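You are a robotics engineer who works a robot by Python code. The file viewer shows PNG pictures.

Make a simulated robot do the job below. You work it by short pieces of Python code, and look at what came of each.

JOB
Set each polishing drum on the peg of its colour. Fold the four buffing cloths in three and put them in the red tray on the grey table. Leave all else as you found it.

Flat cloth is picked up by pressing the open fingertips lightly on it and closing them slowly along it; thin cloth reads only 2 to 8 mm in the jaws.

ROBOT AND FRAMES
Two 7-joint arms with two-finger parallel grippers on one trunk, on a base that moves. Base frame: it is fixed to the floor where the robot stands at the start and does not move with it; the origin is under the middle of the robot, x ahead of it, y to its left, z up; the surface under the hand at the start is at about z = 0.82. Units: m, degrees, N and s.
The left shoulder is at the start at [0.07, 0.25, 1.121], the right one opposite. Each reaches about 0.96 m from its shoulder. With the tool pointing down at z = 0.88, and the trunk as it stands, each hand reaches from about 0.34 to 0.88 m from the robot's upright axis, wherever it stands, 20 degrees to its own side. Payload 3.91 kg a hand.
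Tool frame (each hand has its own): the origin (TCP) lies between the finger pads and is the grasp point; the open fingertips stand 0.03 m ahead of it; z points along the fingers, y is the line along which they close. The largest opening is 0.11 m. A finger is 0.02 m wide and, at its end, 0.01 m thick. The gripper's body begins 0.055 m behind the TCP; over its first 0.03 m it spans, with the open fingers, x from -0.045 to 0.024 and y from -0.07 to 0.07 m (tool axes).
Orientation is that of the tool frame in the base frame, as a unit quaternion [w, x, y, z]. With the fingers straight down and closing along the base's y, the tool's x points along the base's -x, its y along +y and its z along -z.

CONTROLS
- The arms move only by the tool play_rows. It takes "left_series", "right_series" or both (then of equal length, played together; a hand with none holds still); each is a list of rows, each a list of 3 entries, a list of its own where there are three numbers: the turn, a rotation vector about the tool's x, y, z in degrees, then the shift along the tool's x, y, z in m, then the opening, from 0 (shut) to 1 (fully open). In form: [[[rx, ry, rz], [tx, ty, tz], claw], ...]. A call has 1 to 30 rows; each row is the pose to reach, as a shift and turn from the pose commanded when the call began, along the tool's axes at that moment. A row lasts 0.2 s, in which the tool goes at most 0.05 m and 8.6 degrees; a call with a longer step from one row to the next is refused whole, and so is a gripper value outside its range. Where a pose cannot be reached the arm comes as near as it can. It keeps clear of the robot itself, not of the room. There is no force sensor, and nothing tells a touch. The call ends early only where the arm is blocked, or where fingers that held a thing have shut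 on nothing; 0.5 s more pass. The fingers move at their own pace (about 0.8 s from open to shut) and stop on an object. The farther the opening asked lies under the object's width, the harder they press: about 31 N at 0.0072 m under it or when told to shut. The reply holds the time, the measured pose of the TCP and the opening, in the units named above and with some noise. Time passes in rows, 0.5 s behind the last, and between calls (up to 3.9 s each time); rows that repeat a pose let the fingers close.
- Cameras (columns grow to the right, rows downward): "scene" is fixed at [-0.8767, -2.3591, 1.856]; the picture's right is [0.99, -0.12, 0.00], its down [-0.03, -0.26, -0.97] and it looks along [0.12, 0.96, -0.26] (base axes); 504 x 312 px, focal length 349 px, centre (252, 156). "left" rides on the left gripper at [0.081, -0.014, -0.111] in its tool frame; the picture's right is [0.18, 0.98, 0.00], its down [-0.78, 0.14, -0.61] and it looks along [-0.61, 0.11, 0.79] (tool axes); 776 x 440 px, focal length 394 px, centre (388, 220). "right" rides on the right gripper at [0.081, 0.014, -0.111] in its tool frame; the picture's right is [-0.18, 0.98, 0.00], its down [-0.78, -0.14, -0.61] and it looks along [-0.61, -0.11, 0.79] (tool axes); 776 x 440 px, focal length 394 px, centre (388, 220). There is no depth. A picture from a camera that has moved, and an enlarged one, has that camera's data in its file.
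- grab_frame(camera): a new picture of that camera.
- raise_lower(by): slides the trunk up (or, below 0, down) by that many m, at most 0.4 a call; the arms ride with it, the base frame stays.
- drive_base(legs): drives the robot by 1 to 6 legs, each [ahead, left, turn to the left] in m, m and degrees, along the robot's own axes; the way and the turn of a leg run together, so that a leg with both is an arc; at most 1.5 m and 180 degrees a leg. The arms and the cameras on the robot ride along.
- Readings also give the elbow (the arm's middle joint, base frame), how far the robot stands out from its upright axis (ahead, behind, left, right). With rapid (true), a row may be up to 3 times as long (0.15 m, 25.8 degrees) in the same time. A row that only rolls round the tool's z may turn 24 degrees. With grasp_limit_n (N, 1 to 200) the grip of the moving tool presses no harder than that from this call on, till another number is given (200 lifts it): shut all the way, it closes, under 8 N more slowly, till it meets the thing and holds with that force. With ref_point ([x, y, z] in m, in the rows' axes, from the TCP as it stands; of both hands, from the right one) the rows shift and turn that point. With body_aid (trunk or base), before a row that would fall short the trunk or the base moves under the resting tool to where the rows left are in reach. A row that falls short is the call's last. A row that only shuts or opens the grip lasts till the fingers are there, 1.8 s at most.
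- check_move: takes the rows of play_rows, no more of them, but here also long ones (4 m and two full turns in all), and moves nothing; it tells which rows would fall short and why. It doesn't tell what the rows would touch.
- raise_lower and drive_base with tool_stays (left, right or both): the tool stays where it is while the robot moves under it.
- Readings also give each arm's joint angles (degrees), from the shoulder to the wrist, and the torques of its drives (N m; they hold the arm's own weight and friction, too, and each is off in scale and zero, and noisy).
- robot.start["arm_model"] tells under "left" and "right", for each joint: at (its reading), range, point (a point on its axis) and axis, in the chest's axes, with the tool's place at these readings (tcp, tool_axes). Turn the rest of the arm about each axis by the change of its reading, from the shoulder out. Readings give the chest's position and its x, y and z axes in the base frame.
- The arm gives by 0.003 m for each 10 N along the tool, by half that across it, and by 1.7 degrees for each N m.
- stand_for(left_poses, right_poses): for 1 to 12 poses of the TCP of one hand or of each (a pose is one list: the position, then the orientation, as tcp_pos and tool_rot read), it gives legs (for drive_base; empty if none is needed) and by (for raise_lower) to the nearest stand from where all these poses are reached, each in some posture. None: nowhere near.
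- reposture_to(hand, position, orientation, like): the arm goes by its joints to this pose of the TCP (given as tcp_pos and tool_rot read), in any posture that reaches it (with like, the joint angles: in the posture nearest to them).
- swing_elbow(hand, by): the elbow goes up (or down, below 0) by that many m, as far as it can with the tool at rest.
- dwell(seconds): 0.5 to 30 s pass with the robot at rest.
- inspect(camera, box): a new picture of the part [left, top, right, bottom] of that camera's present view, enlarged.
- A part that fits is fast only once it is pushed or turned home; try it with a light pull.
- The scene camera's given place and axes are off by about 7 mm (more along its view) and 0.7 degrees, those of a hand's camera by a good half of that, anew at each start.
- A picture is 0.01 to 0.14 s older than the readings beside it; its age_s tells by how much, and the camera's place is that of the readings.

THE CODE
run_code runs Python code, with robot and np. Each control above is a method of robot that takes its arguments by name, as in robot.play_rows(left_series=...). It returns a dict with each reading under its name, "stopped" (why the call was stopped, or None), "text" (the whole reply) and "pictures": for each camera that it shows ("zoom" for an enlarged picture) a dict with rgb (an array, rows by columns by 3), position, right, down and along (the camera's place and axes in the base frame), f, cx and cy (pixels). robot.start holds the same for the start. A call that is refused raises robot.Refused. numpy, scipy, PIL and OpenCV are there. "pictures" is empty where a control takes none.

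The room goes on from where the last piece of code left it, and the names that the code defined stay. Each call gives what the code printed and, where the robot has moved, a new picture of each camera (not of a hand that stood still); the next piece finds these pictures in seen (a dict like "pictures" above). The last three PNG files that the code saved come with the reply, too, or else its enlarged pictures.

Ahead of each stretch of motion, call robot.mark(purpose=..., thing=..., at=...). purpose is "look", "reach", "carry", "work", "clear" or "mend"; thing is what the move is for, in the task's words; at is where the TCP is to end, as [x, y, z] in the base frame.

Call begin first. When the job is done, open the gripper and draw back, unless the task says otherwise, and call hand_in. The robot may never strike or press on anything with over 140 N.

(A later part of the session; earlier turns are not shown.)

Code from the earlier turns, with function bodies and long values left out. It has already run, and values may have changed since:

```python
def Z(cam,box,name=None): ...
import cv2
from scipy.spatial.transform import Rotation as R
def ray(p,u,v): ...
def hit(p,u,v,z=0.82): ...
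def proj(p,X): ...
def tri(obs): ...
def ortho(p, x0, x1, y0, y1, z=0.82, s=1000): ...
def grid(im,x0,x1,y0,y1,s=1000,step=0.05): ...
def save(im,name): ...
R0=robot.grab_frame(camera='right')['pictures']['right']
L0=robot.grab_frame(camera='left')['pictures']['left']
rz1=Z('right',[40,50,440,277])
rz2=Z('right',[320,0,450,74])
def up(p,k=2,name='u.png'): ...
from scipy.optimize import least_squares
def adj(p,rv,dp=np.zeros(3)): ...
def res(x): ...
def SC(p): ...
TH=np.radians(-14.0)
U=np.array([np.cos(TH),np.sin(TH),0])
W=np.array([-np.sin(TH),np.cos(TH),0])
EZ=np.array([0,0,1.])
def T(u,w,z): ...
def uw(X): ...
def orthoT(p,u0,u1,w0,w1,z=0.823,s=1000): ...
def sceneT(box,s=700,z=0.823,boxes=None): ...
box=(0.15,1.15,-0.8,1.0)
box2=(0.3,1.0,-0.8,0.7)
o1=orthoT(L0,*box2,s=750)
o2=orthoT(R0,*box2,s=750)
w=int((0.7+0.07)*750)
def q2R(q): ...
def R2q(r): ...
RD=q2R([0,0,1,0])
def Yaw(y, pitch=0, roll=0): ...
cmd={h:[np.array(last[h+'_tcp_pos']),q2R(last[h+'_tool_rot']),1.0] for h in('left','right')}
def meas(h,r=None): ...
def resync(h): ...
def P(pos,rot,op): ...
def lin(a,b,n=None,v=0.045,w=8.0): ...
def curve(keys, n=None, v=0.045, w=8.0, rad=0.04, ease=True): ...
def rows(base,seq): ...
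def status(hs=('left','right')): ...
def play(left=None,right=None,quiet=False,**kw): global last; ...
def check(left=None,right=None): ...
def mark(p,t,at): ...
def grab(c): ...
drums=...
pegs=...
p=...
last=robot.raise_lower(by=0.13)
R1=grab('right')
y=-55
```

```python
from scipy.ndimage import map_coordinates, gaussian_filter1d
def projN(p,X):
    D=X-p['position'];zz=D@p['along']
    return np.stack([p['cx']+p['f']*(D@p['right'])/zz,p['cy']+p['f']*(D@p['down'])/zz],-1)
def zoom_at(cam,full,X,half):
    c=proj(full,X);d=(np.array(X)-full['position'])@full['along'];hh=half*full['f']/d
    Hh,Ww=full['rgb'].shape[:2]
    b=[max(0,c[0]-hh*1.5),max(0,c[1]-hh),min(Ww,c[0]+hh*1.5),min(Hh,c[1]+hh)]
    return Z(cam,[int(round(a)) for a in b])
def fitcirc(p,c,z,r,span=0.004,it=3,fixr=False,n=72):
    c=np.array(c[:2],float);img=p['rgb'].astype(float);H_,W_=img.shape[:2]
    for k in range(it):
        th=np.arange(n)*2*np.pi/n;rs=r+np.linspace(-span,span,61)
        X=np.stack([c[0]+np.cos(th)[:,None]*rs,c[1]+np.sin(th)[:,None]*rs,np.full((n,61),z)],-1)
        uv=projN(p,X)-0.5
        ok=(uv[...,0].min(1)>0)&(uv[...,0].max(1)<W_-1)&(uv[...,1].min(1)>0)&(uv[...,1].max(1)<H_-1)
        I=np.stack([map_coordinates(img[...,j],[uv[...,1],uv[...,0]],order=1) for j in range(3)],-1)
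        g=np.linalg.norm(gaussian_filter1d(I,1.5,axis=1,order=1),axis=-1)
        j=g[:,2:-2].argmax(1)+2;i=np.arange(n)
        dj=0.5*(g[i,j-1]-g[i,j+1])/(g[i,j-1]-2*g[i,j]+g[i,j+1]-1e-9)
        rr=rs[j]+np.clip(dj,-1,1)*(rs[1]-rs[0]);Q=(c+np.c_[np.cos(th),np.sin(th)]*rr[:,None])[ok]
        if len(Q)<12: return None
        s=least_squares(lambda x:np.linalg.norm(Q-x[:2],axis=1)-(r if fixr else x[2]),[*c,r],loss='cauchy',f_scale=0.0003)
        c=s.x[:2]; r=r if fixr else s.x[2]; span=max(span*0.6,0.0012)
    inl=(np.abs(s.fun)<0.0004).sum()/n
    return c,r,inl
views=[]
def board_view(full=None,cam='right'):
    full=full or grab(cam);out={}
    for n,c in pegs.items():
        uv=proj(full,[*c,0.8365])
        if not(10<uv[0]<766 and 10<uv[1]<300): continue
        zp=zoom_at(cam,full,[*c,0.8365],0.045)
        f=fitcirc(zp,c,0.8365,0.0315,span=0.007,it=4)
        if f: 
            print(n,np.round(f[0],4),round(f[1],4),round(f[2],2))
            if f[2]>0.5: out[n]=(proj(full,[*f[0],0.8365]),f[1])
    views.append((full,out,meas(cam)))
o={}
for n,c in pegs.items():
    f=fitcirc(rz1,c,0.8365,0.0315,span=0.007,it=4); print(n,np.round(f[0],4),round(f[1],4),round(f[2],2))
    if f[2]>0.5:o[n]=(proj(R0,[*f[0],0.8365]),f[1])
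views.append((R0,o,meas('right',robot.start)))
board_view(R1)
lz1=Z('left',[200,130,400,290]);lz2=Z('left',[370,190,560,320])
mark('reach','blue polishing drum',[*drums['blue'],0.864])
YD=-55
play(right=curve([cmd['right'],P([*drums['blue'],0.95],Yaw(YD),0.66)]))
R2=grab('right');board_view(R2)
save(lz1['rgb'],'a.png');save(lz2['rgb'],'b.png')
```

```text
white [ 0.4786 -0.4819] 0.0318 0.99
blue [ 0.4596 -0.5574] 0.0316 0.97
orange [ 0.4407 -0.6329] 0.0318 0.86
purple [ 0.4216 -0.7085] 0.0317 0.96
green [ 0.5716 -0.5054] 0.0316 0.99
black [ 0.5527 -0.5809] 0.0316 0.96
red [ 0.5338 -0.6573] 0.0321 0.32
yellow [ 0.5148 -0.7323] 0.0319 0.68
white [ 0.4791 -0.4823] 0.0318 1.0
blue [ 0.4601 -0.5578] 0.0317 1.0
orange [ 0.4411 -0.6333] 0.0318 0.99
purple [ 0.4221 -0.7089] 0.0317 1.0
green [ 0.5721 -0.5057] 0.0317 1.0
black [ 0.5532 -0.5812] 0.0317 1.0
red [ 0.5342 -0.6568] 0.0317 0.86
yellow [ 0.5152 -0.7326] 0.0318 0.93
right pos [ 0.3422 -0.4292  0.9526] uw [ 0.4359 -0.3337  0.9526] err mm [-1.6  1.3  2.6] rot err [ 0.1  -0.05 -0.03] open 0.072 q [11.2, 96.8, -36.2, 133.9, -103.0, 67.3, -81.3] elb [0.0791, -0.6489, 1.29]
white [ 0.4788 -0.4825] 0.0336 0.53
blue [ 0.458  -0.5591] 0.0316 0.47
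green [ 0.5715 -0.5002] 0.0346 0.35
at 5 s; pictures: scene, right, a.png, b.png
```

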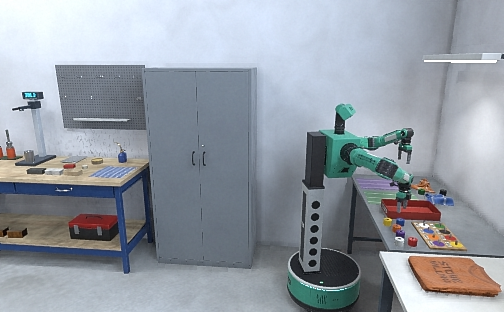

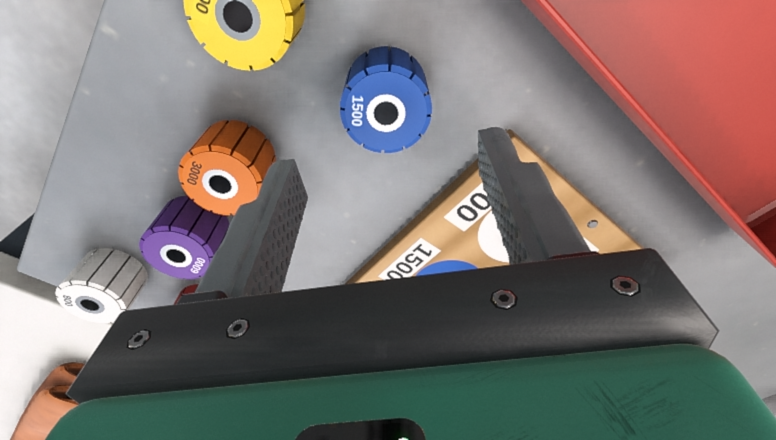

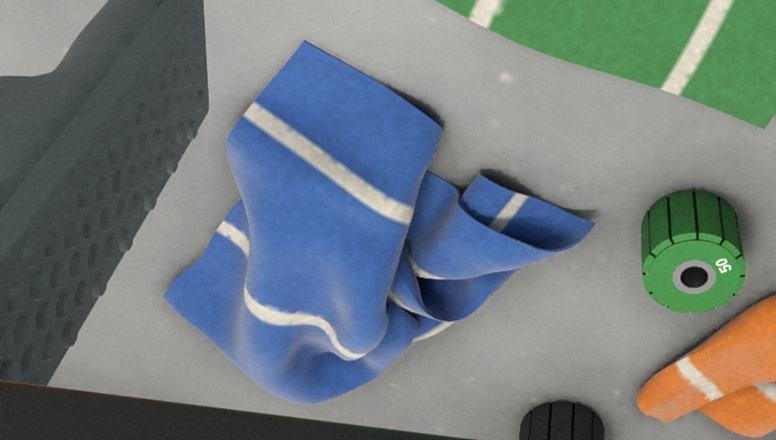

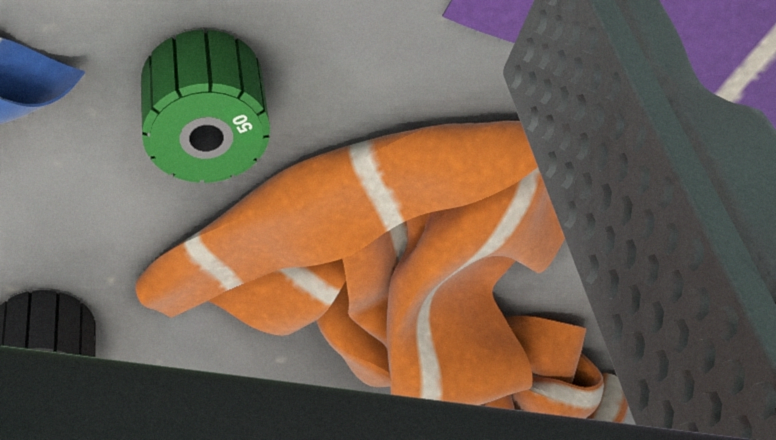

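```python
views.pop()
r=robot.grab_frame(camera='right');print(r['text']);R2=r['pictures']['right']
ZD=0.8634
def drum_fit(full,c,z=ZD,cam='right',span=0.005):
    zp=zoom_at(cam,full,[*c[:2],z],0.032)
    # dark bore centroid first
    o=ortho(zp,c[0]-.016,c[0]+.016,c[1]-.016,c[1]+.016,z=z,s=5000).astype(float).max(-1)
    k=np.zeros((61,61),np.float32);cv2.circle(k,(30,30),29,1,-1);k2=np.zeros((101,101),np.float32);cv2.circle(k2,(50,50),49,1,-1);cv2.circle(k2,(50,50),37,0,-1)
    sc=cv2.filter2D(o,-1,k2/k2.sum())-cv2.filter2D(o,-1,k/k.sum())
    i,j=np.unravel_index(sc.argmax(),sc.shape);c0=(c[0]+.016-(i+.5)/5000,c[1]+.016-(j+.5)/5000)
    a=fitcirc(zp,c0,z,0.0068,span=0.002);b=fitcirc(zp,a[0],z,0.0105,span=0.002)
    return a,b,zp
D2={}
for n in['blue','yellow','orange','purple','white']:
    a,b,zp=drum_fit(R2,drums[n]);print(n,np.round(a[0],4),round(a[1],4),a[2],np.round(b[0],4),round(b[1],4),b[2],'vs',np.round((b[0]-drums[n])*1e3,1));D2[n]=proj(R2,[*b[0],ZD])
print(fitcirc(rz2,drums['blue'],ZD,0.0105,span=0.002))
fz1=Z('right',[250,140,350,197]);fz2=Z('right',[445,110,545,167])
p,rr=meas('right',r);op=r['right_opening']
for f,s,nm in((fz1,-1,'a.png'),(fz2,1,'b.png')):
    im=f['rgb'].copy()
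    for x_ in(-.01,.01):
        for y_ in(op/2,op/2+.01):
            uv=proj(f,p+rr.apply([x_,s*y_,.03]));cv2.circle(im,tuple(int(a) for a in uv),4,(255,0,0),-1);print(s,x_,y_,uv)
    save(im,nm)
```

```text
taken
blue [ 0.3427 -0.4315] 0.0067 1.0 [ 0.3427 -0.4315] 0.0103 1.0 vs [-1.1 -1. ]
Traceback (most recent call last):
  File "code11", line 16, in <module>
    a,b,zp=drum_fit(R2,drums[n]);print(n,np.round(a[0],4),round(a[1],4),a[2],np.round(b[0],4),round(b[1],4),b[2],'vs',np.round((b[0]-drums[n])*1e3,1));D2[n]=proj(R2,[*b[0],ZD])
           ~~~~~~~~^^^^^^^^^^^^^
  File "code11", line 12, in drum_fit
    a=fitcirc(zp,c0,z,0.0068,span=0.002);b=fitcirc(zp,a[0],z,0.0105,span=0.002)
                                                      ~^^^
TypeError: 'NoneType' object is not subscriptable
at 5 s; pictures: 053_zoom.png, 054_zoom.png
```

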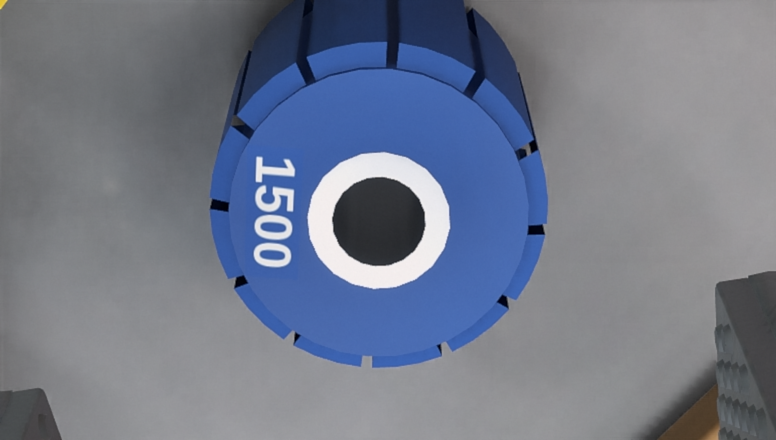

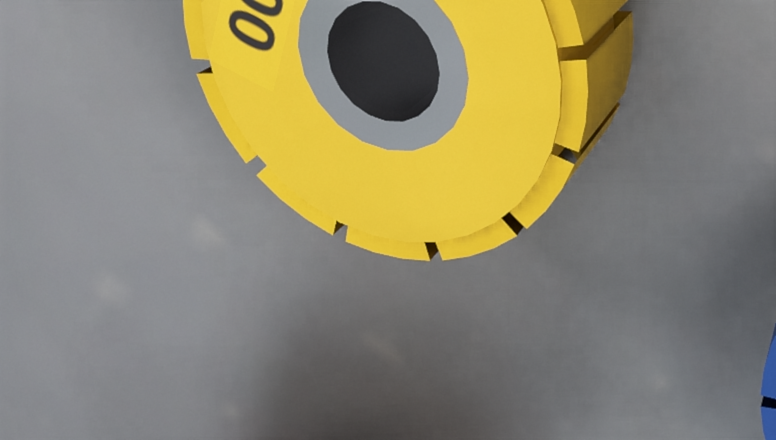

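```python
def drum_fit(full,c,z=ZD,cam='right'):
    zp=zoom_at(cam,full,[*c[:2],z],0.032)
    oo=ortho(zp,c[0]-.016,c[0]+.016,c[1]-.016,c[1]+.016,z=z,s=5000).astype(float)
    o=oo.max(-1);o[oo.sum(-1)==0]=150
    k=np.zeros((61,61),np.float32);cv2.circle(k,(30,30),29,1,-1);k2=np.zeros((101,101),np.float32);cv2.circle(k2,(50,50),49,1,-1);cv2.circle(k2,(50,50),37,0,-1)
    sc=cv2.filter2D(o,-1,k2/k2.sum())-cv2.filter2D(o,-1,k/k.sum())
    sc[:30]=sc[-30:]=-999;sc[:,:30]=sc[:,-30:]=-999
    i,j=np.unravel_index(sc.argmax(),sc.shape);c0=(c[0]+.016-(i+.5)/5000,c[1]+.016-(j+.5)/5000)
    a=fitcirc(zp,c0,z,0.0067,span=0.002);b=fitcirc(zp,a[0],z,0.0103,span=0.002)
    return a,b,zp
for n in['blue','yellow','orange','purple','white']:
    a,b,zp=drum_fit(R2,drums[n]);print(n,np.round(a[0],4),round(a[1],5),a[2],np.round(b[0],4),round(b[1],5),b[2],'vs',np.round((b[0]-drums[n])*1e3,1));D2[n]=proj(R2,[*b[0],ZD])
print(fitcirc(rz2,drums['blue'],ZD,0.0105,span=0.002))
fz1=Z('right',[250,140,350,197]);fz2=Z('right',[445,110,545,167])
print(R2['position'],meas('right')[0]+meas('right')[1].apply([.081,.014,-.111]))
p,rr=meas('right');op=last['right_opening']
for f,s,nm in((fz1,-1,'a.png'),(fz2,1,'b.png')):
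    im=f['rgb'].copy()
    for x_ in(-.01,.01):
        for y_ in(op/2,op/2+.01):
            uv=proj(f,p+rr.apply([x_,s*y_,.03]));cv2.circle(im,tuple(int(a) for a in uv),4,(255,0,0),-1);print(s,x_,y_,uv)
    save(im,nm)
```

```text
blue [ 0.3427 -0.4315] 0.00671 1.0 [ 0.3427 -0.4315] 0.01028 1.0 vs [-1.1 -1. ]
yellow [ 0.2618 -0.4176] 0.00673 0.8194444444444444 [ 0.2618 -0.4175] 0.01022 0.7083333333333334 vs [-0.5 -0.8]
orange [ 0.2709 -0.5132] 0.00672 1.0 [ 0.2709 -0.5133] 0.01029 1.0 vs [-1.  -0.1]
purple [ 0.2538 -0.5854] 0.00673 1.0 [ 0.2538 -0.5854] 0.01033 1.0 vs [-1.9 -0. ]
white [ 0.1997 -0.6666] 0.00675 1.0 [ 0.1998 -0.6664] 0.01042 1.0 vs [-1.3  1.3]
(array([ 0.34378404, -0.43023101]), np.float64(0.010340686938697172), np.float64(0.5416666666666666))
[ 0.3083 -0.3552  1.063 ] [ 0.30713976 -0.35499963  1.06369944]
-1 -0.01 0.036 [461.2817909  456.50705388]
-1 -0.01 0.046 [291.00050558 482.54630777]
-1 0.01 0.036 [346.60869258 146.67533899]
-1 0.01 0.046 [164.22039149 176.80305221]
1 -0.01 0.036 [249.38194028 490.32152033]
1 -0.01 0.046 [438.95931699 461.33152631]
1 0.01 0.036 [232.45706402 148.47924499]
1 0.01 0.046 [437.22518712 114.65473294]
at 5 s; pictures: a.png, b.png
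```

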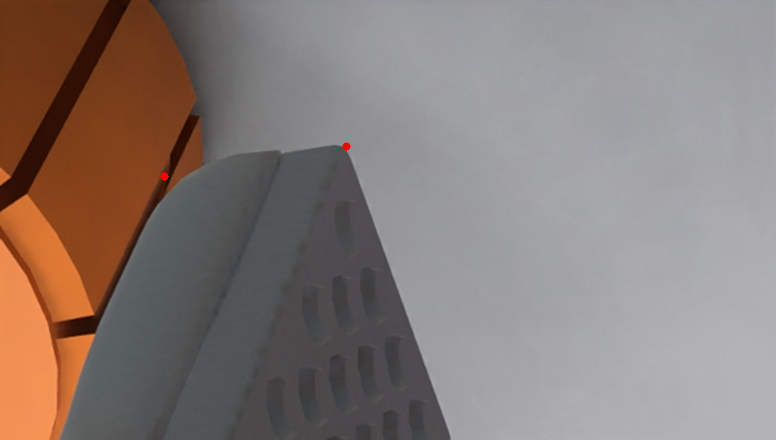

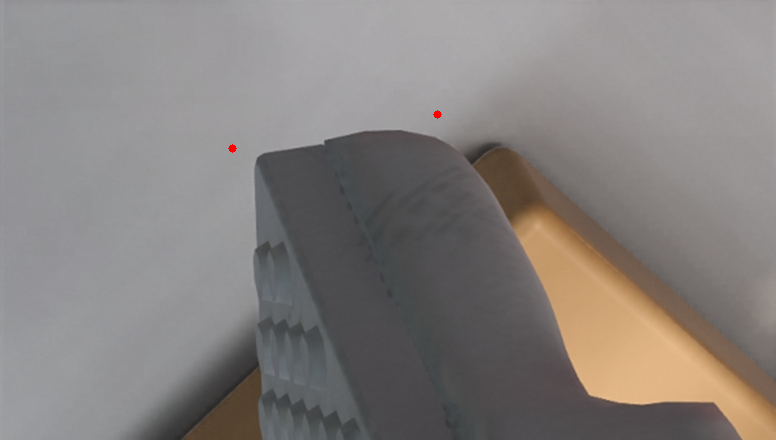

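```python
def camR(p): 
    M=np.c_[p['right'],p['down'],p['along']];u_,s_,vt=np.linalg.svd(M);return R.from_matrix(u_@vt)
EXT={}
for h in('left','right'):
    p=robot.start['pictures'][h];tp,tr=meas(h,robot.start)
    EXT[h]=(tr.inv().apply(p['position']-tp),tr.inv()*camR(p));print(h,EXT[h][0],EXT[h][1].as_matrix().T.round(4))
# symmetric average of both mounts
Mx=np.diag([1,-1,1.]);pos=(EXT['right'][0]+Mx@EXT['left'][0])/2
Rl=R.from_matrix(Mx@EXT['left'][1].as_matrix()@np.diag([-1,1,1.]))
Rm=R.concatenate([EXT['right'][1],Rl]).mean()
EXT={'right':(pos,Rm),'left':(Mx@pos,R.from_matrix(Mx@Rm.as_matrix()@np.diag([-1,1,1.])))}
def tcp_cam(p,h):
    r=camR(p)*EXT[h][1].inv();return p['position']-r.apply(EXT[h][0]),r
def settle(h):
    p=grab(h);tp,tr=tcp_cam(p,h)
    print(h,'settled err mm',np.round((tp-cmd[h][0])*1e3,1),'rot',np.round(np.degrees((tr*cmd[h][1].inv()).as_rotvec()),2))
    return p,tp,tr
p,tp,tr=settle('right');cmd['right'][0]=tp
drums.update(blue=(0.3427,-0.4315),yellow=(0.2618,-0.4176),orange=(0.2709,-0.5133),purple=(0.2538,-0.5854),white=(0.1998,-0.6665))
pegs=dict(white=(0.4788,-0.4821),blue=(0.4598,-0.5576),orange=(0.4409,-0.6331),purple=(0.4219,-0.7087),green=(0.5718,-0.5055),black=(0.5529,-0.5810),red=(0.5340,-0.6566),yellow=(0.5150,-0.7324))
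ZG=0.864;OP=0.62
def pick(n,yaw=YD,h='right',via=[]):
    mark('reach',n+' polishing drum',[*drums[n],ZG])
    s=curve([cmd[h]]+via+[P([*drums[n],ZG+0.05],Yaw(yaw),OP),P([*drums[n],ZG],Yaw(yaw),OP)],v=0.04,rad=0.02)
    play(**{h:s},quiet=True)
    play(**{h:[P([*drums[n],ZG],Yaw(yaw),0.3)]})
def carry(n,yaw=YD,h='right',off=(0,0)):
    c=np.array(pegs[n])+off
    mark('carry',n+' polishing drum',[*c,ZG+0.014])
    s=curve([cmd[h],P([*cmd[h][0][:2],0.935],cmd[h][1],0.3),P([*c,0.935],Yaw(yaw),0.3),P([*c,0.917],Yaw(yaw),0.3)],rad=0.025)
    play(**{h:s})
pick('blue')
Rg,tp,tr=settle('right')
a,b,zp=drum_fit(Rg,drums['blue']);print(a,b,tp)
```

```text
left [ 0.08155871 -0.01396086 -0.10956935] [[ 0.1776  0.9841  0.0015]
 [-0.775   0.1408 -0.616 ]
 [-0.6064  0.1082  0.7877]]
right [ 0.0804288   0.01409626 -0.11075759] [[-0.1773  0.9842 -0.001 ]
 [-0.7756 -0.1403 -0.6155]
 [-0.6058 -0.1083  0.7882]]
right settled err mm [-0.7  1.2  2.6] rot [ 0.17  0.01 -0.09]
right pos [ 0.341  -0.4321  0.8635] uw [ 0.4354 -0.3368  0.8635] err mm [-1.7 -0.6 -0.5] rot err [-0.1   0.05 -0.03] open 0.0481 q [5.8, 87.1, -40.9, 127.5, -115.7, 64.9, -80.4] elb [0.0881, -0.6491, 1.221]
right settled err mm [-0.6 -0.8 -0.1] rot [-0.13  0.02 -0.05]
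(array([ 0.34148954, -0.43159212]), np.float64(0.006632516800053063), np.float64(1.0)) (array([ 0.34147606, -0.43162856]), np.float64(0.0101777857603268), np.float64(1.0)) [ 0.34206972 -0.43227684  0.86389886]
at 7 s; pictures: scene, right, 066_zoom.png
```

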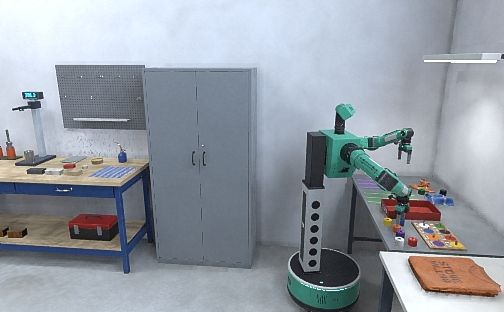

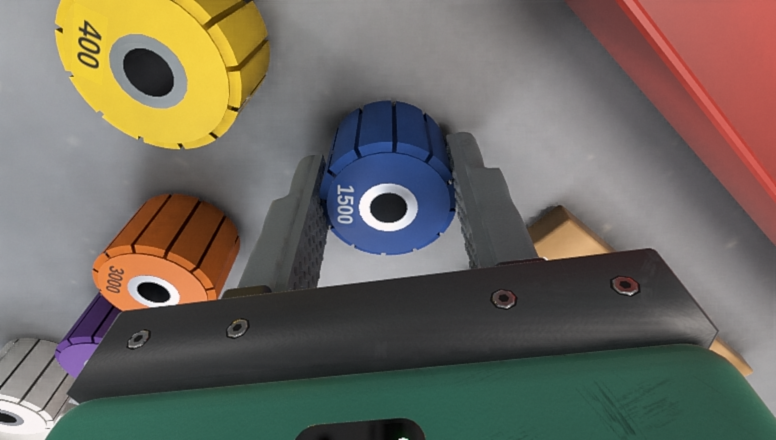

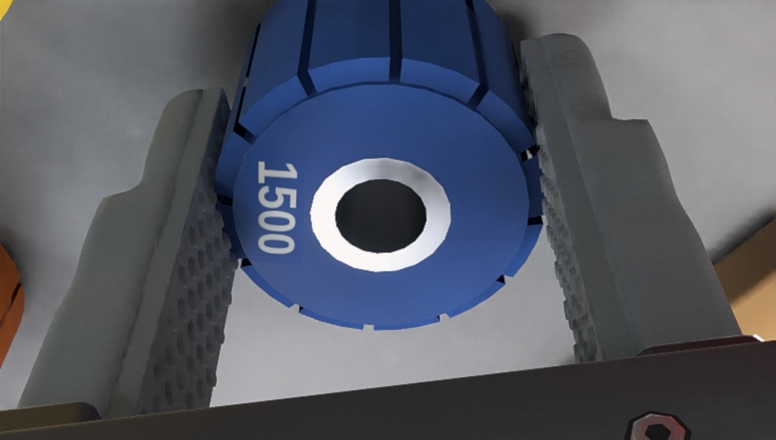

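```python
EXT={h:(np.array([.081,s*.014,-.111]),EXT[h][1]) for h,s in(('right',1),('left',-1))}
ZD=0.8611;ZB=0.8342
def inhand(h='right',full=None,dz=None):
    full=full or grab(h);tp,tr=tcp_cam(full,h)
    z=tp[2]+(ZD-ZG if dz is None else dz)
    a,b,zp=drum_fit(full,tp[:2],z=z,cam=h)
    return b[0],b[1],tp,zp
def discs(full,h='right',names=None):
    out={}
    for n,c in pegs.items():
        if names and n not in names: continue
        uv=proj(full,[*c,ZB])
        if not(10<uv[0]<766 and 10<uv[1]<280): continue
        zp=zoom_at(h,full,[*c,ZB],0.045)
        f=fitcirc(zp,c,ZB,0.0319,span=0.004,it=4,fixr=True);g=fitcirc(zp,f[0],ZB,0.0319,span=0.002) if f else None
        if f: print('disc',n,np.round(f[0],4),round(f[2],2),'d',np.round((f[0]-c)*1e3,1),'free',np.round(g[0],4),round(g[1],4));out[n]=f
    return out
pegs={n:(c[0]+0.0012,c[1]-0.0008) for n,c in pegs.items()}
carry('blue')
Rh,tp,tr=settle('right');d=discs(Rh);print(inhand('right',Rh)[:3])
```

```text
right pos [ 0.4596 -0.5588  0.9174] uw [ 0.5811 -0.431   0.9174] err mm [-1.4 -0.4  0.4] rot err [-0.11 -0.2  -0.13] open 0.0481 q [16.3, 81.9, -31.1, 102.8, -101.3, 77.3, -107.6] elb [0.1051, -0.6448, 1.1929]
right settled err mm [-0.4 -0.6 -0.4] rot [-0.07 -0.18 -0.14]
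disc blue [ 0.4598 -0.5603] 0.72 d [-1.2 -1.9] free [ 0.4598 -0.5604] 0.0319
disc orange [ 0.4396 -0.6314] 0.36 d [-2.5  2.5] free [ 0.4396 -0.632 ] 0.032
disc purple [ 0.421  -0.7135] 0.6 d [-2.1 -4. ] free [ 0.4214 -0.7137] 0.0323
disc green [ 0.5728 -0.5082] 1.0 d [-0.2 -1.9] free [ 0.5728 -0.5082] 0.032
disc black [ 0.5538 -0.5843] 0.62 d [-0.3 -2.5] free [ 0.5537 -0.5847] 0.0323
disc red [ 0.5346 -0.661 ] 0.58 d [-0.6 -3.6] free [ 0.5347 -0.6611] 0.032
(array([ 0.46104893, -0.56052232]), np.float64(0.010469205509464244), array([ 0.46064759, -0.55899473,  0.91659263]))
at 9 s; pictures: scene, right, 074_zoom.png, 075_zoom.png, 076_zoom.png
```

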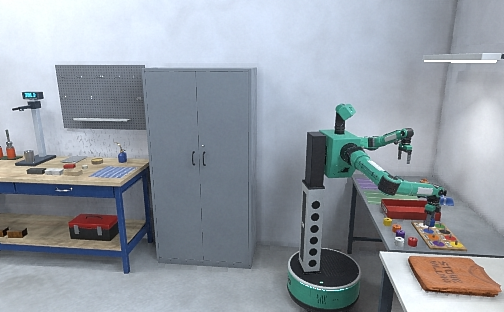

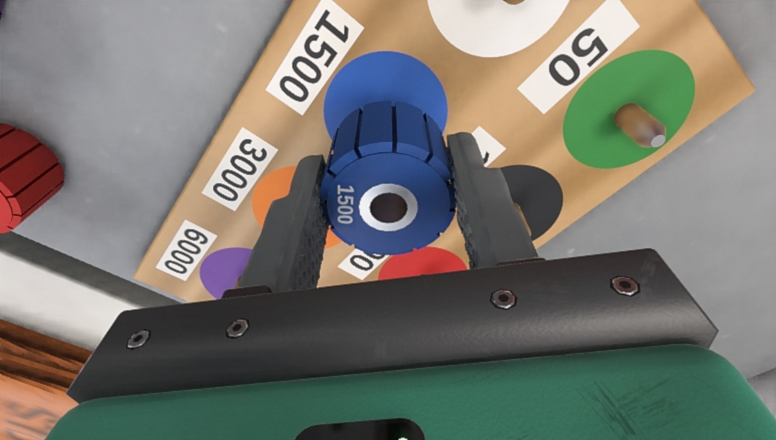

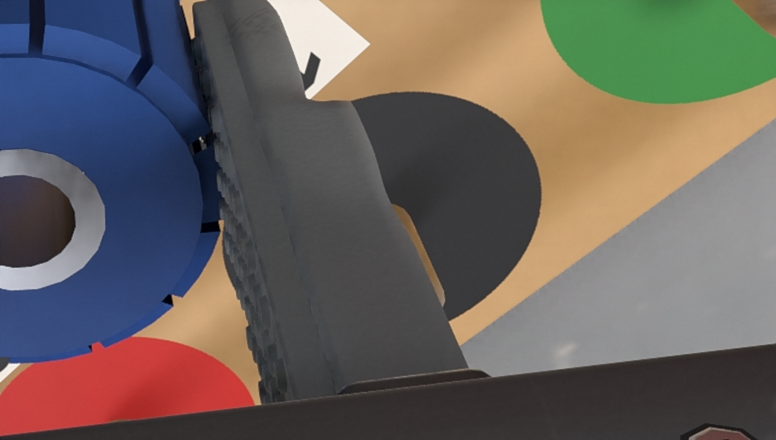

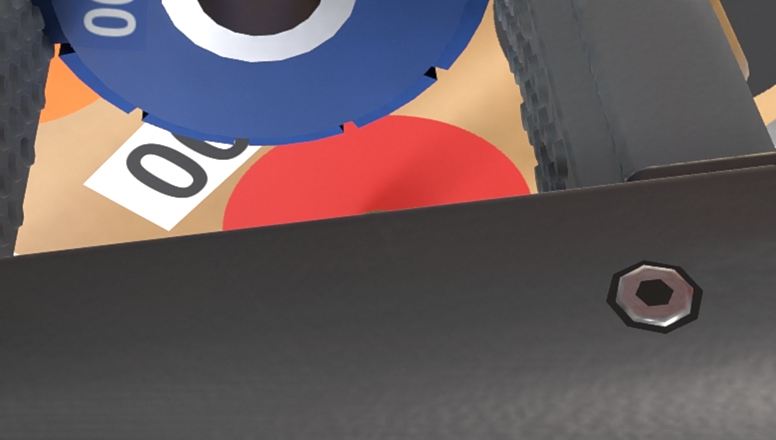

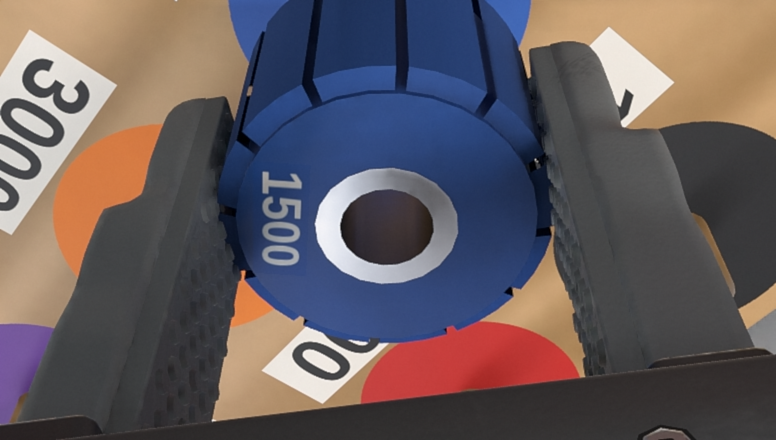

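```python
ZP=ZG+0.0138
def lower(n,corr,h='right'):
    c=cmd[h][0][:2]+corr;rot=cmd[h][1];z0=cmd[h][0][2]
    mark('carry',n+' polishing drum',[*c,ZP])
    s=[P([*c,z0-0.005],rot,.3)]+lin(P([*c,z0-0.005],rot,.3),P([*c,ZP],rot,.3),n=4)
    return play(**{h:s})
lower('blue',np.array([-0.0012,0.0002]))
Rh,tp,tr=settle('right');print(inhand('right',Rh)[:3]);print(last['right_joint torques'])
```

```text
right pos [ 0.4585 -0.5585  0.8783] uw [ 0.58   -0.431   0.8783] err mm [-1.3 -0.3  0.5] rot err [-0.15 -0.05 -0.13] open 0.0481 q [14.8, 79.1, -32.8, 100.5, -104.4, 74.6, -108.0] elb [0.1081, -0.6409, 1.1729]
right settled err mm [-0.3 -0.5  0.2] rot [-0.16 -0.08 -0.13]
(array([ 0.45987343, -0.56021444]), np.float64(0.010470215353959278), array([ 0.45947696, -0.55867231,  0.87795835]))
[14.62, 16.45, 6.65, 1.54, -0.03, -0.14, -0.18]
at 10 s; pictures: scene, right, 080_zoom.png
```

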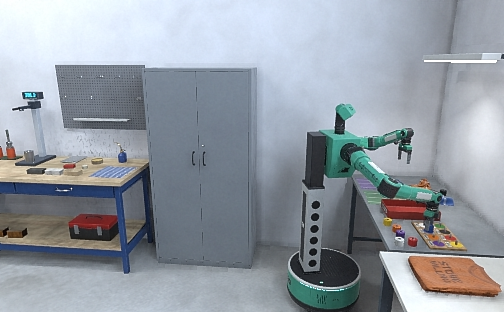

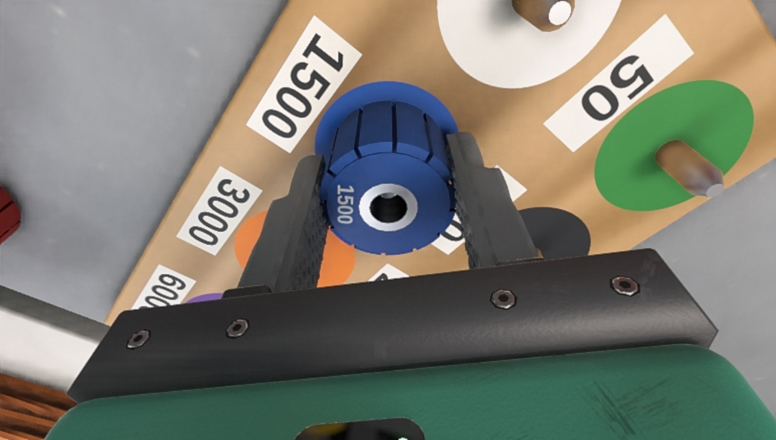

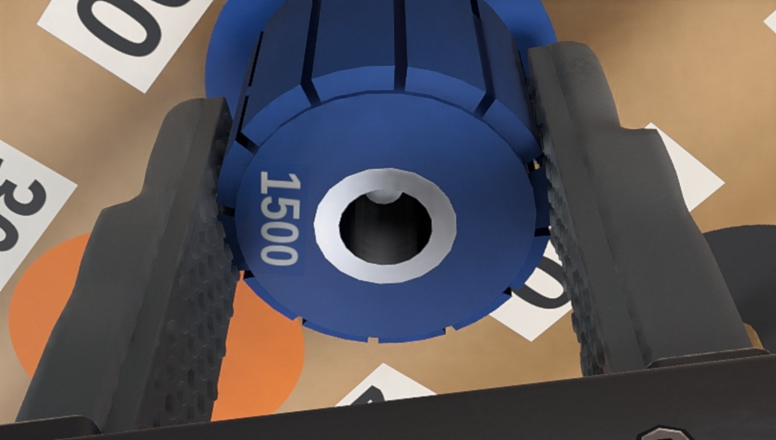

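```python
for n in D2: drums[n]=tuple(hit(R2,*D2[n],z=ZD+0.001)[:2])
drums['red']=(0.2765,-0.6790)
print({k:np.round(v,4) for k,v in drums.items()})
def release_pick(prev,n,yaw=YD,h='right'):
    mark('clear',prev+' polishing drum',[*cmd[h][0][:2],0.925])
    play(**{h:[P(cmd[h][0],cmd[h][1],OP)]},quiet=True)
    pick(n,yaw,h,via=[P([*cmd[h][0][:2],0.93],cmd[h][1],OP),P([*drums[n],0.93],Yaw(yaw),OP)])
def pick(n,yaw=YD,h='right',via=[]):
    mark('reach',n+' polishing drum',[*drums[n],ZG])
    s=curve([cmd[h]]+via+[P([*drums[n],ZG+0.02],Yaw(yaw),OP)],v=0.045,rad=0.022,ease=False)+[P([*drums[n],ZG+0.006],Yaw(yaw),OP),P([*drums[n],ZG],Yaw(yaw),OP)]
    assert play(**{h:s},quiet=True)
    assert play(**{h:[P([*drums[n],ZG],Yaw(yaw),0.3)]})
    assert 0.045<last[h+'_opening']<0.052
def align(n,h='right'):
    full,tp,tr=settle(h);d=discs(full,h,[n]);c,r_,tp,zp=inhand(h,full)
    corr=d[n][0]-c;print('drum',np.round(c,4),round(r_,5),'in hand mm',np.round((c-tp[:2])*1e3,1),'corr mm',np.round(corr*1e3,1));return corr,d[n][2]
release_pick('blue','yellow')
carry('yellow',off=(-0.001,0))
corr,q=align('yellow')
```

```text
{'yellow': array([ 0.2615, -0.4179]), 'blue': array([ 0.3429, -0.432 ]), 'orange': array([ 0.2706, -0.5143]), 'purple': array([ 0.2535, -0.5869]), 'white': array([ 0.1991, -0.6684]), 'red': array([ 0.2765, -0.679 ]), 'green': array([0.8046, 0.0588]), 'black': array([0.9593, 0.0152])}
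right pos [ 0.2597 -0.4185  0.8627] uw [ 0.3532 -0.3432  0.8627] err mm [-1.8 -0.6 -1.3] rot err [-0.05 -0.1  -0.03] open 0.049 q [1.6, 96.8, -50.7, 137.3, -126.4, 53.4, -68.5] elb [0.082, -0.6489, 1.2852]
right pos [ 0.5138 -0.7341  0.9173] uw [ 0.6761 -0.588   0.9173] err mm [-1.4 -0.9  0.3] rot err [ 0.1  -0.31 -0.18] open 0.049 q [29.2, 70.5, -26.5, 66.4, -107.2, 86.4, -138.8] elb [0.1551, -0.6239, 1.1369]
right settled err mm [-0.3 -0.7 -0.4] rot [ 0.04 -0.3  -0.22]
disc yellow [ 0.5149 -0.7359] 0.65 d [-1.3 -2.7] free [ 0.5151 -0.7362] 0.0321
drum [ 0.5153 -0.7358] 0.01051 in hand mm [ 0.4 -1.8] corr mm [-0.4 -0.1]
at 16 s; pictures: scene, right, 087_zoom.png, 088_zoom.png
```

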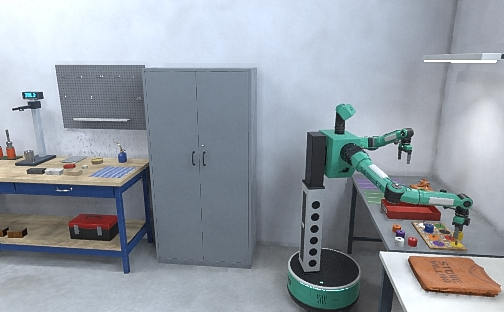

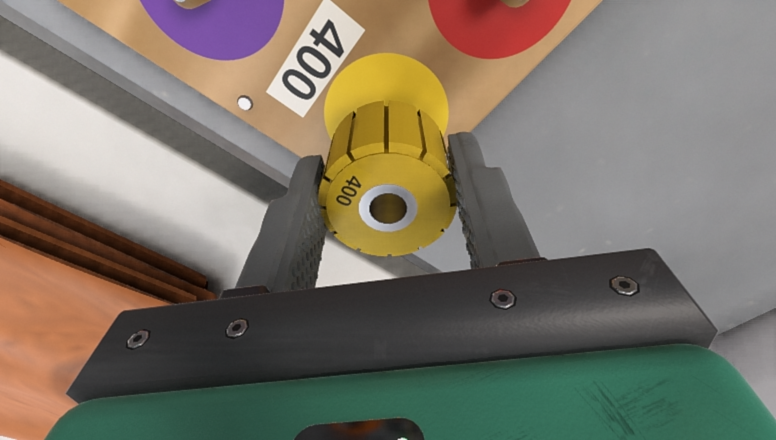

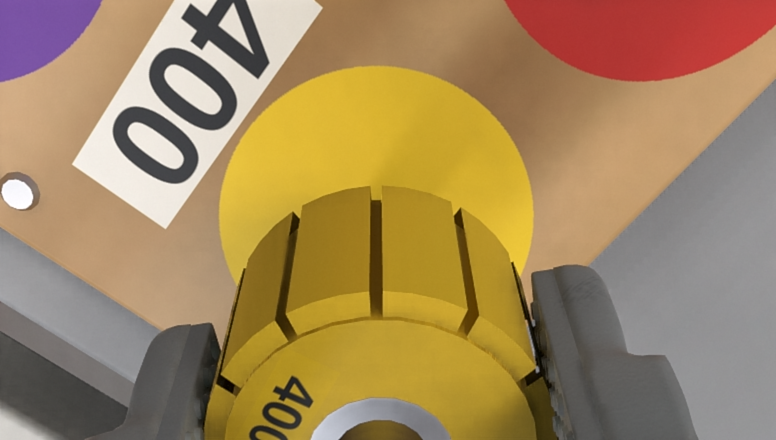

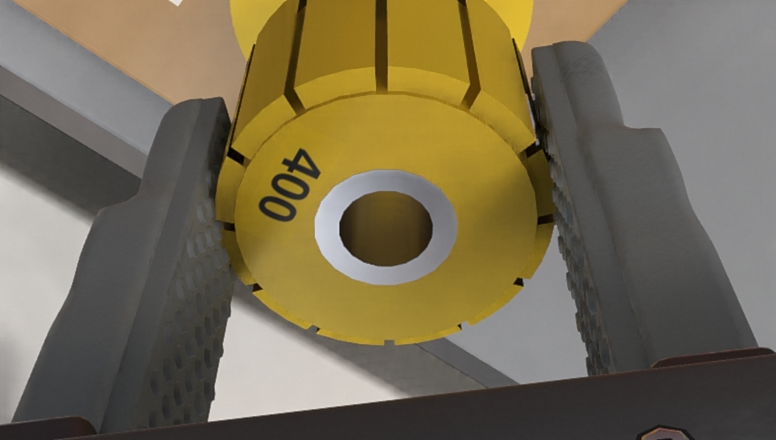

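```python
def seated(n,h='right'):
    full,tp,tr=settle(h);c,r_,tp,zp=inhand(h,full);print('seat z',round(tp[2],4),'ring',round(r_,5))
    assert abs(tp[2]-ZP)<0.002 and abs(r_-0.0105)<0.0002
lower('yellow',corr);seated('yellow')
def do(prev,n):
    release_pick(prev,n);carry(n,off=(-0.001,0));corr,q=align(n)
    assert q>0.4 and np.linalg.norm(corr)<0.004
    lower(n,corr);seated(n)
do('yellow','orange')
```

```text
right pos [ 0.5134 -0.7339  0.8788] uw [ 0.6757 -0.5879  0.8788] err mm [-1.4 -0.6  1. ] rot err [-0.16 -0.31 -0.18] open 0.0491 q [27.9, 68.3, -27.8, 63.7, -108.1, 82.7, -139.8] elb [0.1591, -0.618, 1.1219]
right settled err mm [-0.4 -0.8  0.3] rot [-0.11 -0.26 -0.25]
seat z 0.8781 ring 0.01054
right pos [ 0.2691 -0.5143  0.8631] uw [ 0.3855 -0.4339  0.8631] err mm [-1.5 -0.  -0.9] rot err [ 0.    0.   -0.03] open 0.049 q [1.2, 106.6, -54.3, 126.8, -112.0, 38.2, -86.1] elb [0.08, -0.6381, 1.3499]
right pos [ 0.4395 -0.6339  0.9171] uw [ 0.5798 -0.5087  0.9171] err mm [-1.6  0.   0.1] rot err [-0.05 -0.1  -0.03] open 0.049 q [2.8, 89.4, -23.4, 95.7, -92.9, 69.3, -118.6] elb [0.0889, -0.6499, 1.2398]
right settled err mm [-0.8 -0.3 -0.5] rot [-0.01 -0.07 -0.07]
disc orange [ 0.4424 -0.6359] 0.76 d [ 0.3 -2. ] free [ 0.4425 -0.6361] 0.0321
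drum [ 0.4419 -0.6375] 0.01059 in hand mm [ 1.5 -3.3] corr mm [0.6 1.6]
right pos [ 0.4404 -0.6325  0.8781] uw [ 0.5803 -0.5072  0.8781] err mm [-1.3 -0.2  0.3] rot err [ 0.1  -0.05 -0.03] open 0.049 q [3.3, 84.1, -24.3, 93.2, -97.7, 69.3, -118.9] elb [0.091, -0.6469, 1.2029]
right settled err mm [-0.3 -0.2 -0.1] rot [ 0.02 -0.06 -0.06]
seat z 0.8777 ring 0.0106
at 25 s; pictures: scene, right, 098_zoom.png, 099_zoom.png, 102_zoom.png
```

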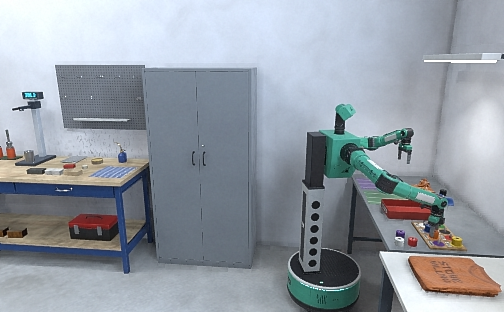

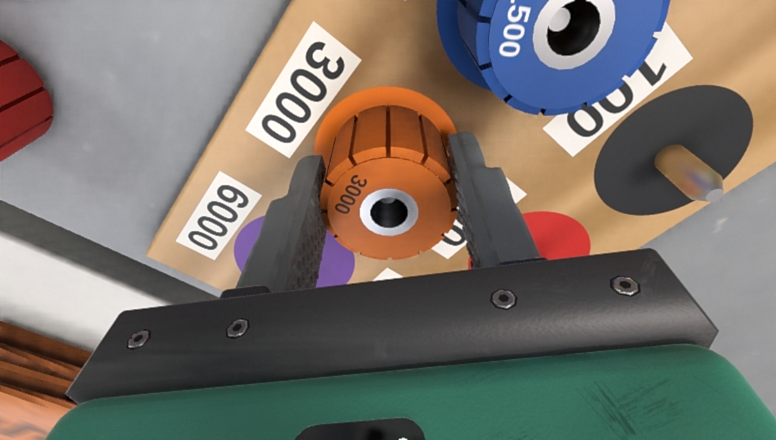

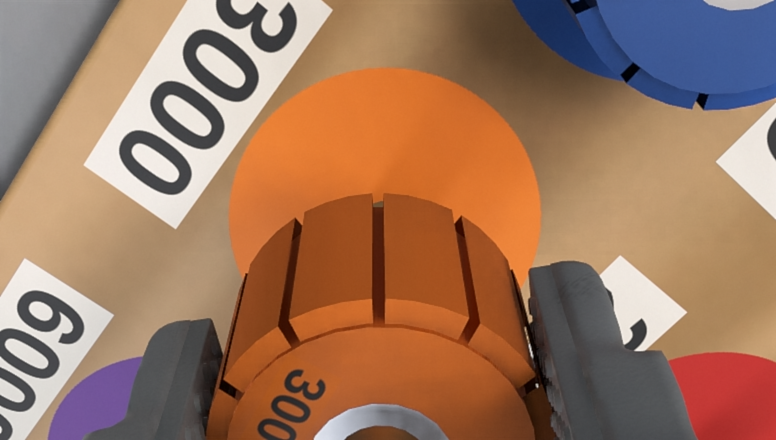

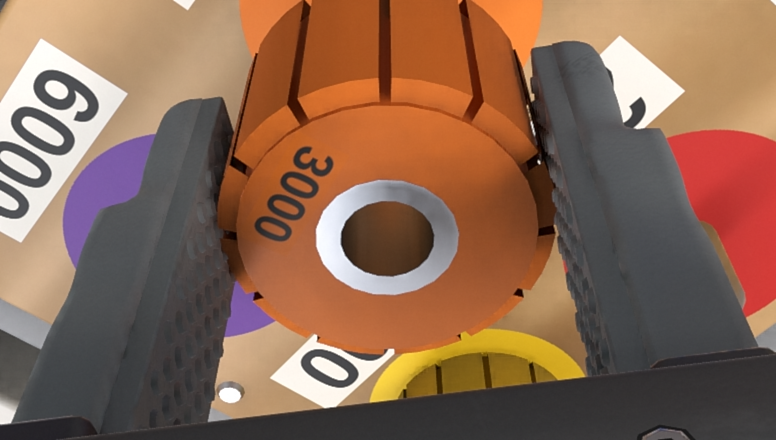

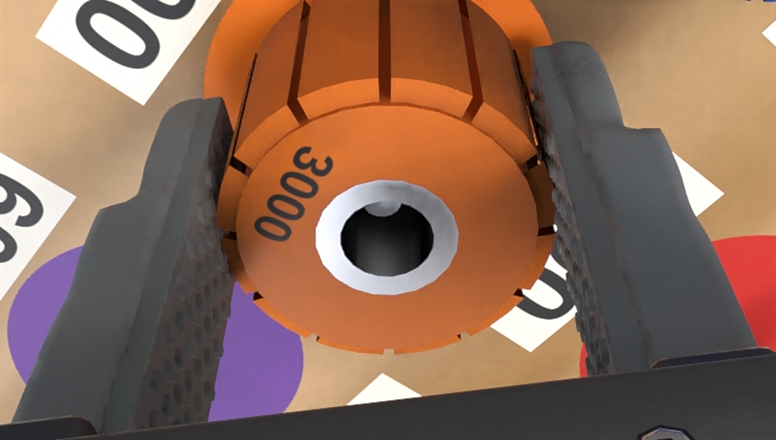

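```python
for n in('purple','white','red'): drums[n]=(drums[n][0]+0.0008,drums[n][1]-0.001)
do('orange','purple');do('purple','red');do('red','white')
```

```text
right pos [ 0.253  -0.5885  0.8634] uw [ 0.3879 -0.5098  0.8634] err mm [-1.3 -0.6 -0.6] rot err [0.05 0.1  0.08] open 0.0481 q [-1.1, 111.8, -58.8, 118.5, -97.1, 27.8, -104.5] elb [0.083, -0.6282, 1.384]
STOPPED t: 29.8
left_tcp_pos: [0.5677, -0.014, 1.1529]
left_tool_rot: [-0.003, 0.0, 1.0, 0.002]
left_opening: 0.11
left_joint angles: [79.8, 10.8, -62.6, 91.1, 79.6, -115.4, 75.5]
left_joint torques: [25.09, -0.69, 8.56, 1.63, 0.02, -0.32, -0.39]
left_elbow: [0.462, 0.3079, 1.1899]
right_tcp_pos: [0.3106, -0.6292, 0.9358]
right_tool_rot: [0.0, 0.462, 0.887, 0.0]
right_opening: 0.0329
right_joint angles: [4.4, 115.8, -52.1, 112.2, -76.0, 39.0, -123.0]
right_joint torques: [7.2, 18.8, 4.23, -1.77, -0.05, -0.05, -0.1]
right_elbow: [0.0701, -0.6169, 1.4122]
right joints allow a turn about the tool's z of: [360.0, -50.0]
trunk travel left (down, up): [-0.686, 0.254]
robot x, y, heading: [-0.0001, -0.0002, -0.1]
stands out: [0.62, 0.29, 0.38, 0.69]
chest position: [0.0031, -0.0016, 1.251]
chest axes: [[1.0, 0.0001, -0.0027], [-0.0001, 1.0, 0.0012], [0.0027, -0.0012, 1.0]]
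stopped in row 4 (right hand): the held thing left the tool; the commanded pose is now the measured one
right settled err mm [ 1.2 -0.3 -0.3] rot [0.01 0.03 0.01]
disc purple [ 0.423  -0.7112] 0.39 d [-0.1 -1.7] free [ 0.4234 -0.7107] 0.0313
drum [ 0.3181 -0.6344] 0.01008 in hand mm [ 6.3 -5. ] corr mm [104.9 -76.8]
Traceback (most recent call last):
  File "code18", line 3, in <module>
    do('orange','purple');do('purple','red');do('red','white')
    ~~^^^^^^^^^^^^^^^^^^^
  File "code17", line 8, in do
    assert q>0.4 and np.linalg.norm(corr)<0.004
           ^^^^^^^^^^^^^^^^^^^^^^^^^^^^^^^^^^^^
AssertionError
at 30 s; pictures: scene, right, 109_zoom.png, 110_zoom.png
```

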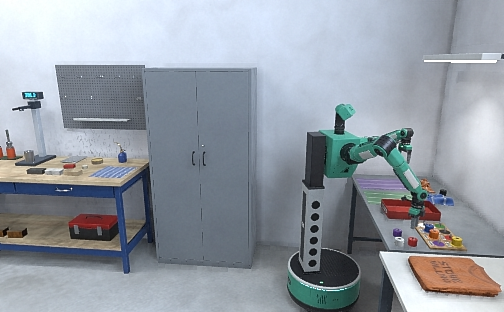

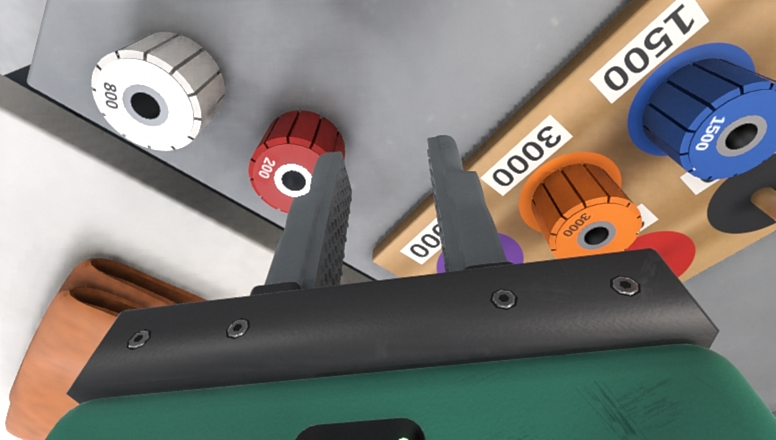

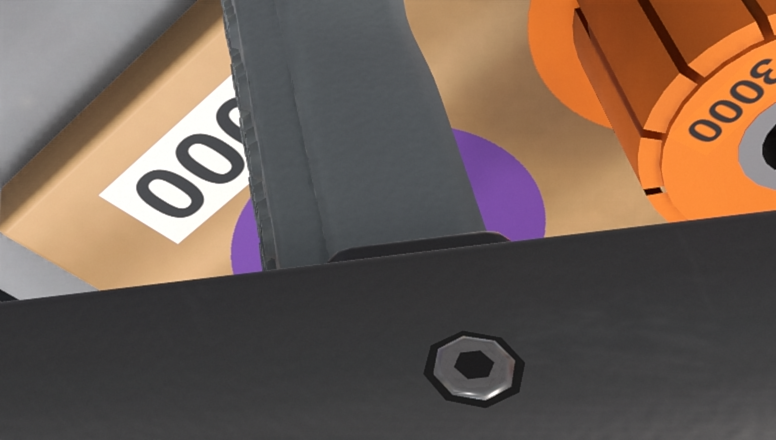

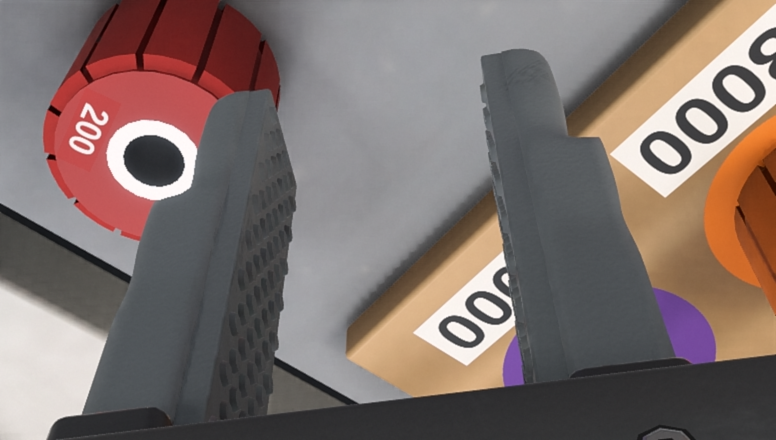

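```python
s5=Z('scene',[378,214,430,250]);up(s5,2,'a.png')
```

```text
at 30 s; pictures: a.png
```

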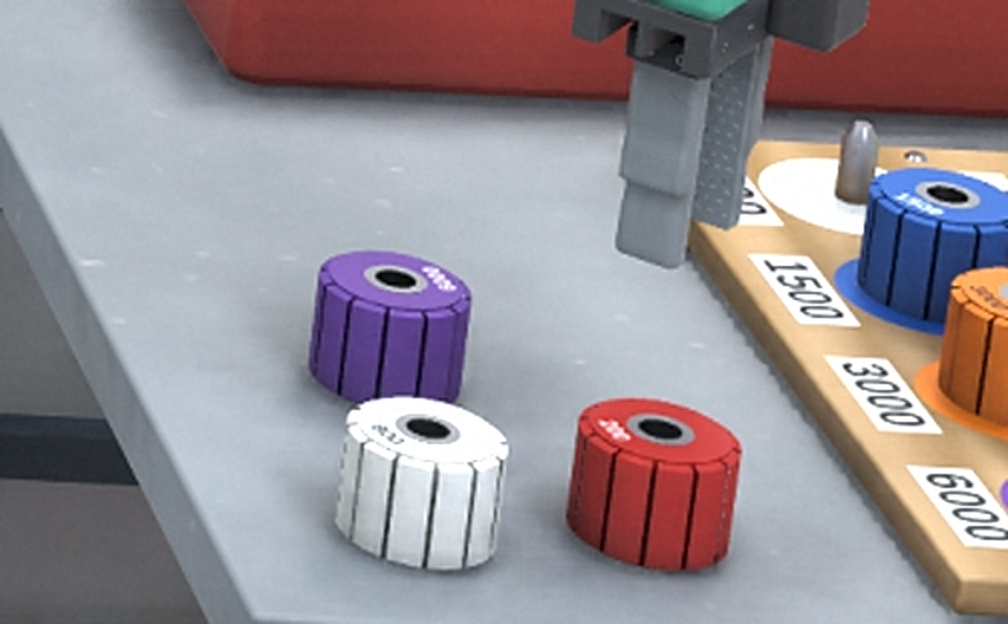

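```python
pp=hit(SC(s5),394/2,278/2,0.8634);print(pp)
full,tp,tr=settle('right');cmd['right'][0]=tp;cmd['right'][1]=tr
for n in('white','red'):
    a,b,zp=drum_fit(full,drums[n],z=ZD);print(n,b,drums[n])
drums['purple']=(pp[0]-0.001,pp[1]-0.001)
mark('mend','purple polishing drum',[*drums['purple'],ZG])
play(right=curve([cmd['right'],P([*drums['purple'],0.935],Yaw(YD),0.66),P([*drums['purple'],0.91],Yaw(YD),0.66)],rad=0.02,v=0.035))
full,tp,tr=settle('right')
for n in('purple','white','red'):
    a,b,zp=drum_fit(full,drums[n],z=ZD);print(n,b,drums[n])
```

```text
[ 0.24702101 -0.56545054  0.8634    ]
right settled err mm [ 1.2 -0.3 -0.3] rot [0.01 0.03 0.01]
white (array([ 0.20110277, -0.67187201]), np.float64(0.010527849422568493), np.float64(1.0)) (np.float64(0.1998645892659457), np.float64(-0.6694062119393019))
red (array([ 0.27859031, -0.6833123 ]), np.float64(0.010447908542999401), np.float64(0.8611111111111112)) (0.27730000000000005, -0.68)
right pos [ 0.2457 -0.5677  0.909 ] uw [ 0.3757 -0.4914  0.909 ] err mm [-0.3 -1.2 -1. ] rot err [ 0.21  0.15 -0.03] open 0.0731 q [0.5, 119.1, -59.0, 125.4, -94.0, 27.3, -104.1] elb [0.0789, -0.6078, 1.431]
right settled err mm [ 0.6 -1.2 -1.3] rot [ 0.21  0.24 -0.03]
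purple (array([ 0.24762905, -0.5702073 ]), np.float64(0.01056059809121086), np.float64(1.0)) (np.float64(0.24602101003517374), np.float64(-0.5664505444248596))
white (array([ 0.19302737, -0.66416439]), np.float64(0.010542081770723738), np.float64(0.4166666666666667)) (np.float64(0.1998645892659457), np.float64(-0.6694062119393019))
red (array([ 0.27038167, -0.6854216 ]), np.float64(0.010267175906681827), np.float64(0.4166666666666667)) (0.27730000000000005, -0.68)
at 31 s; pictures: scene, right, 118_zoom.png, 119_zoom.png, 120_zoom.png
```

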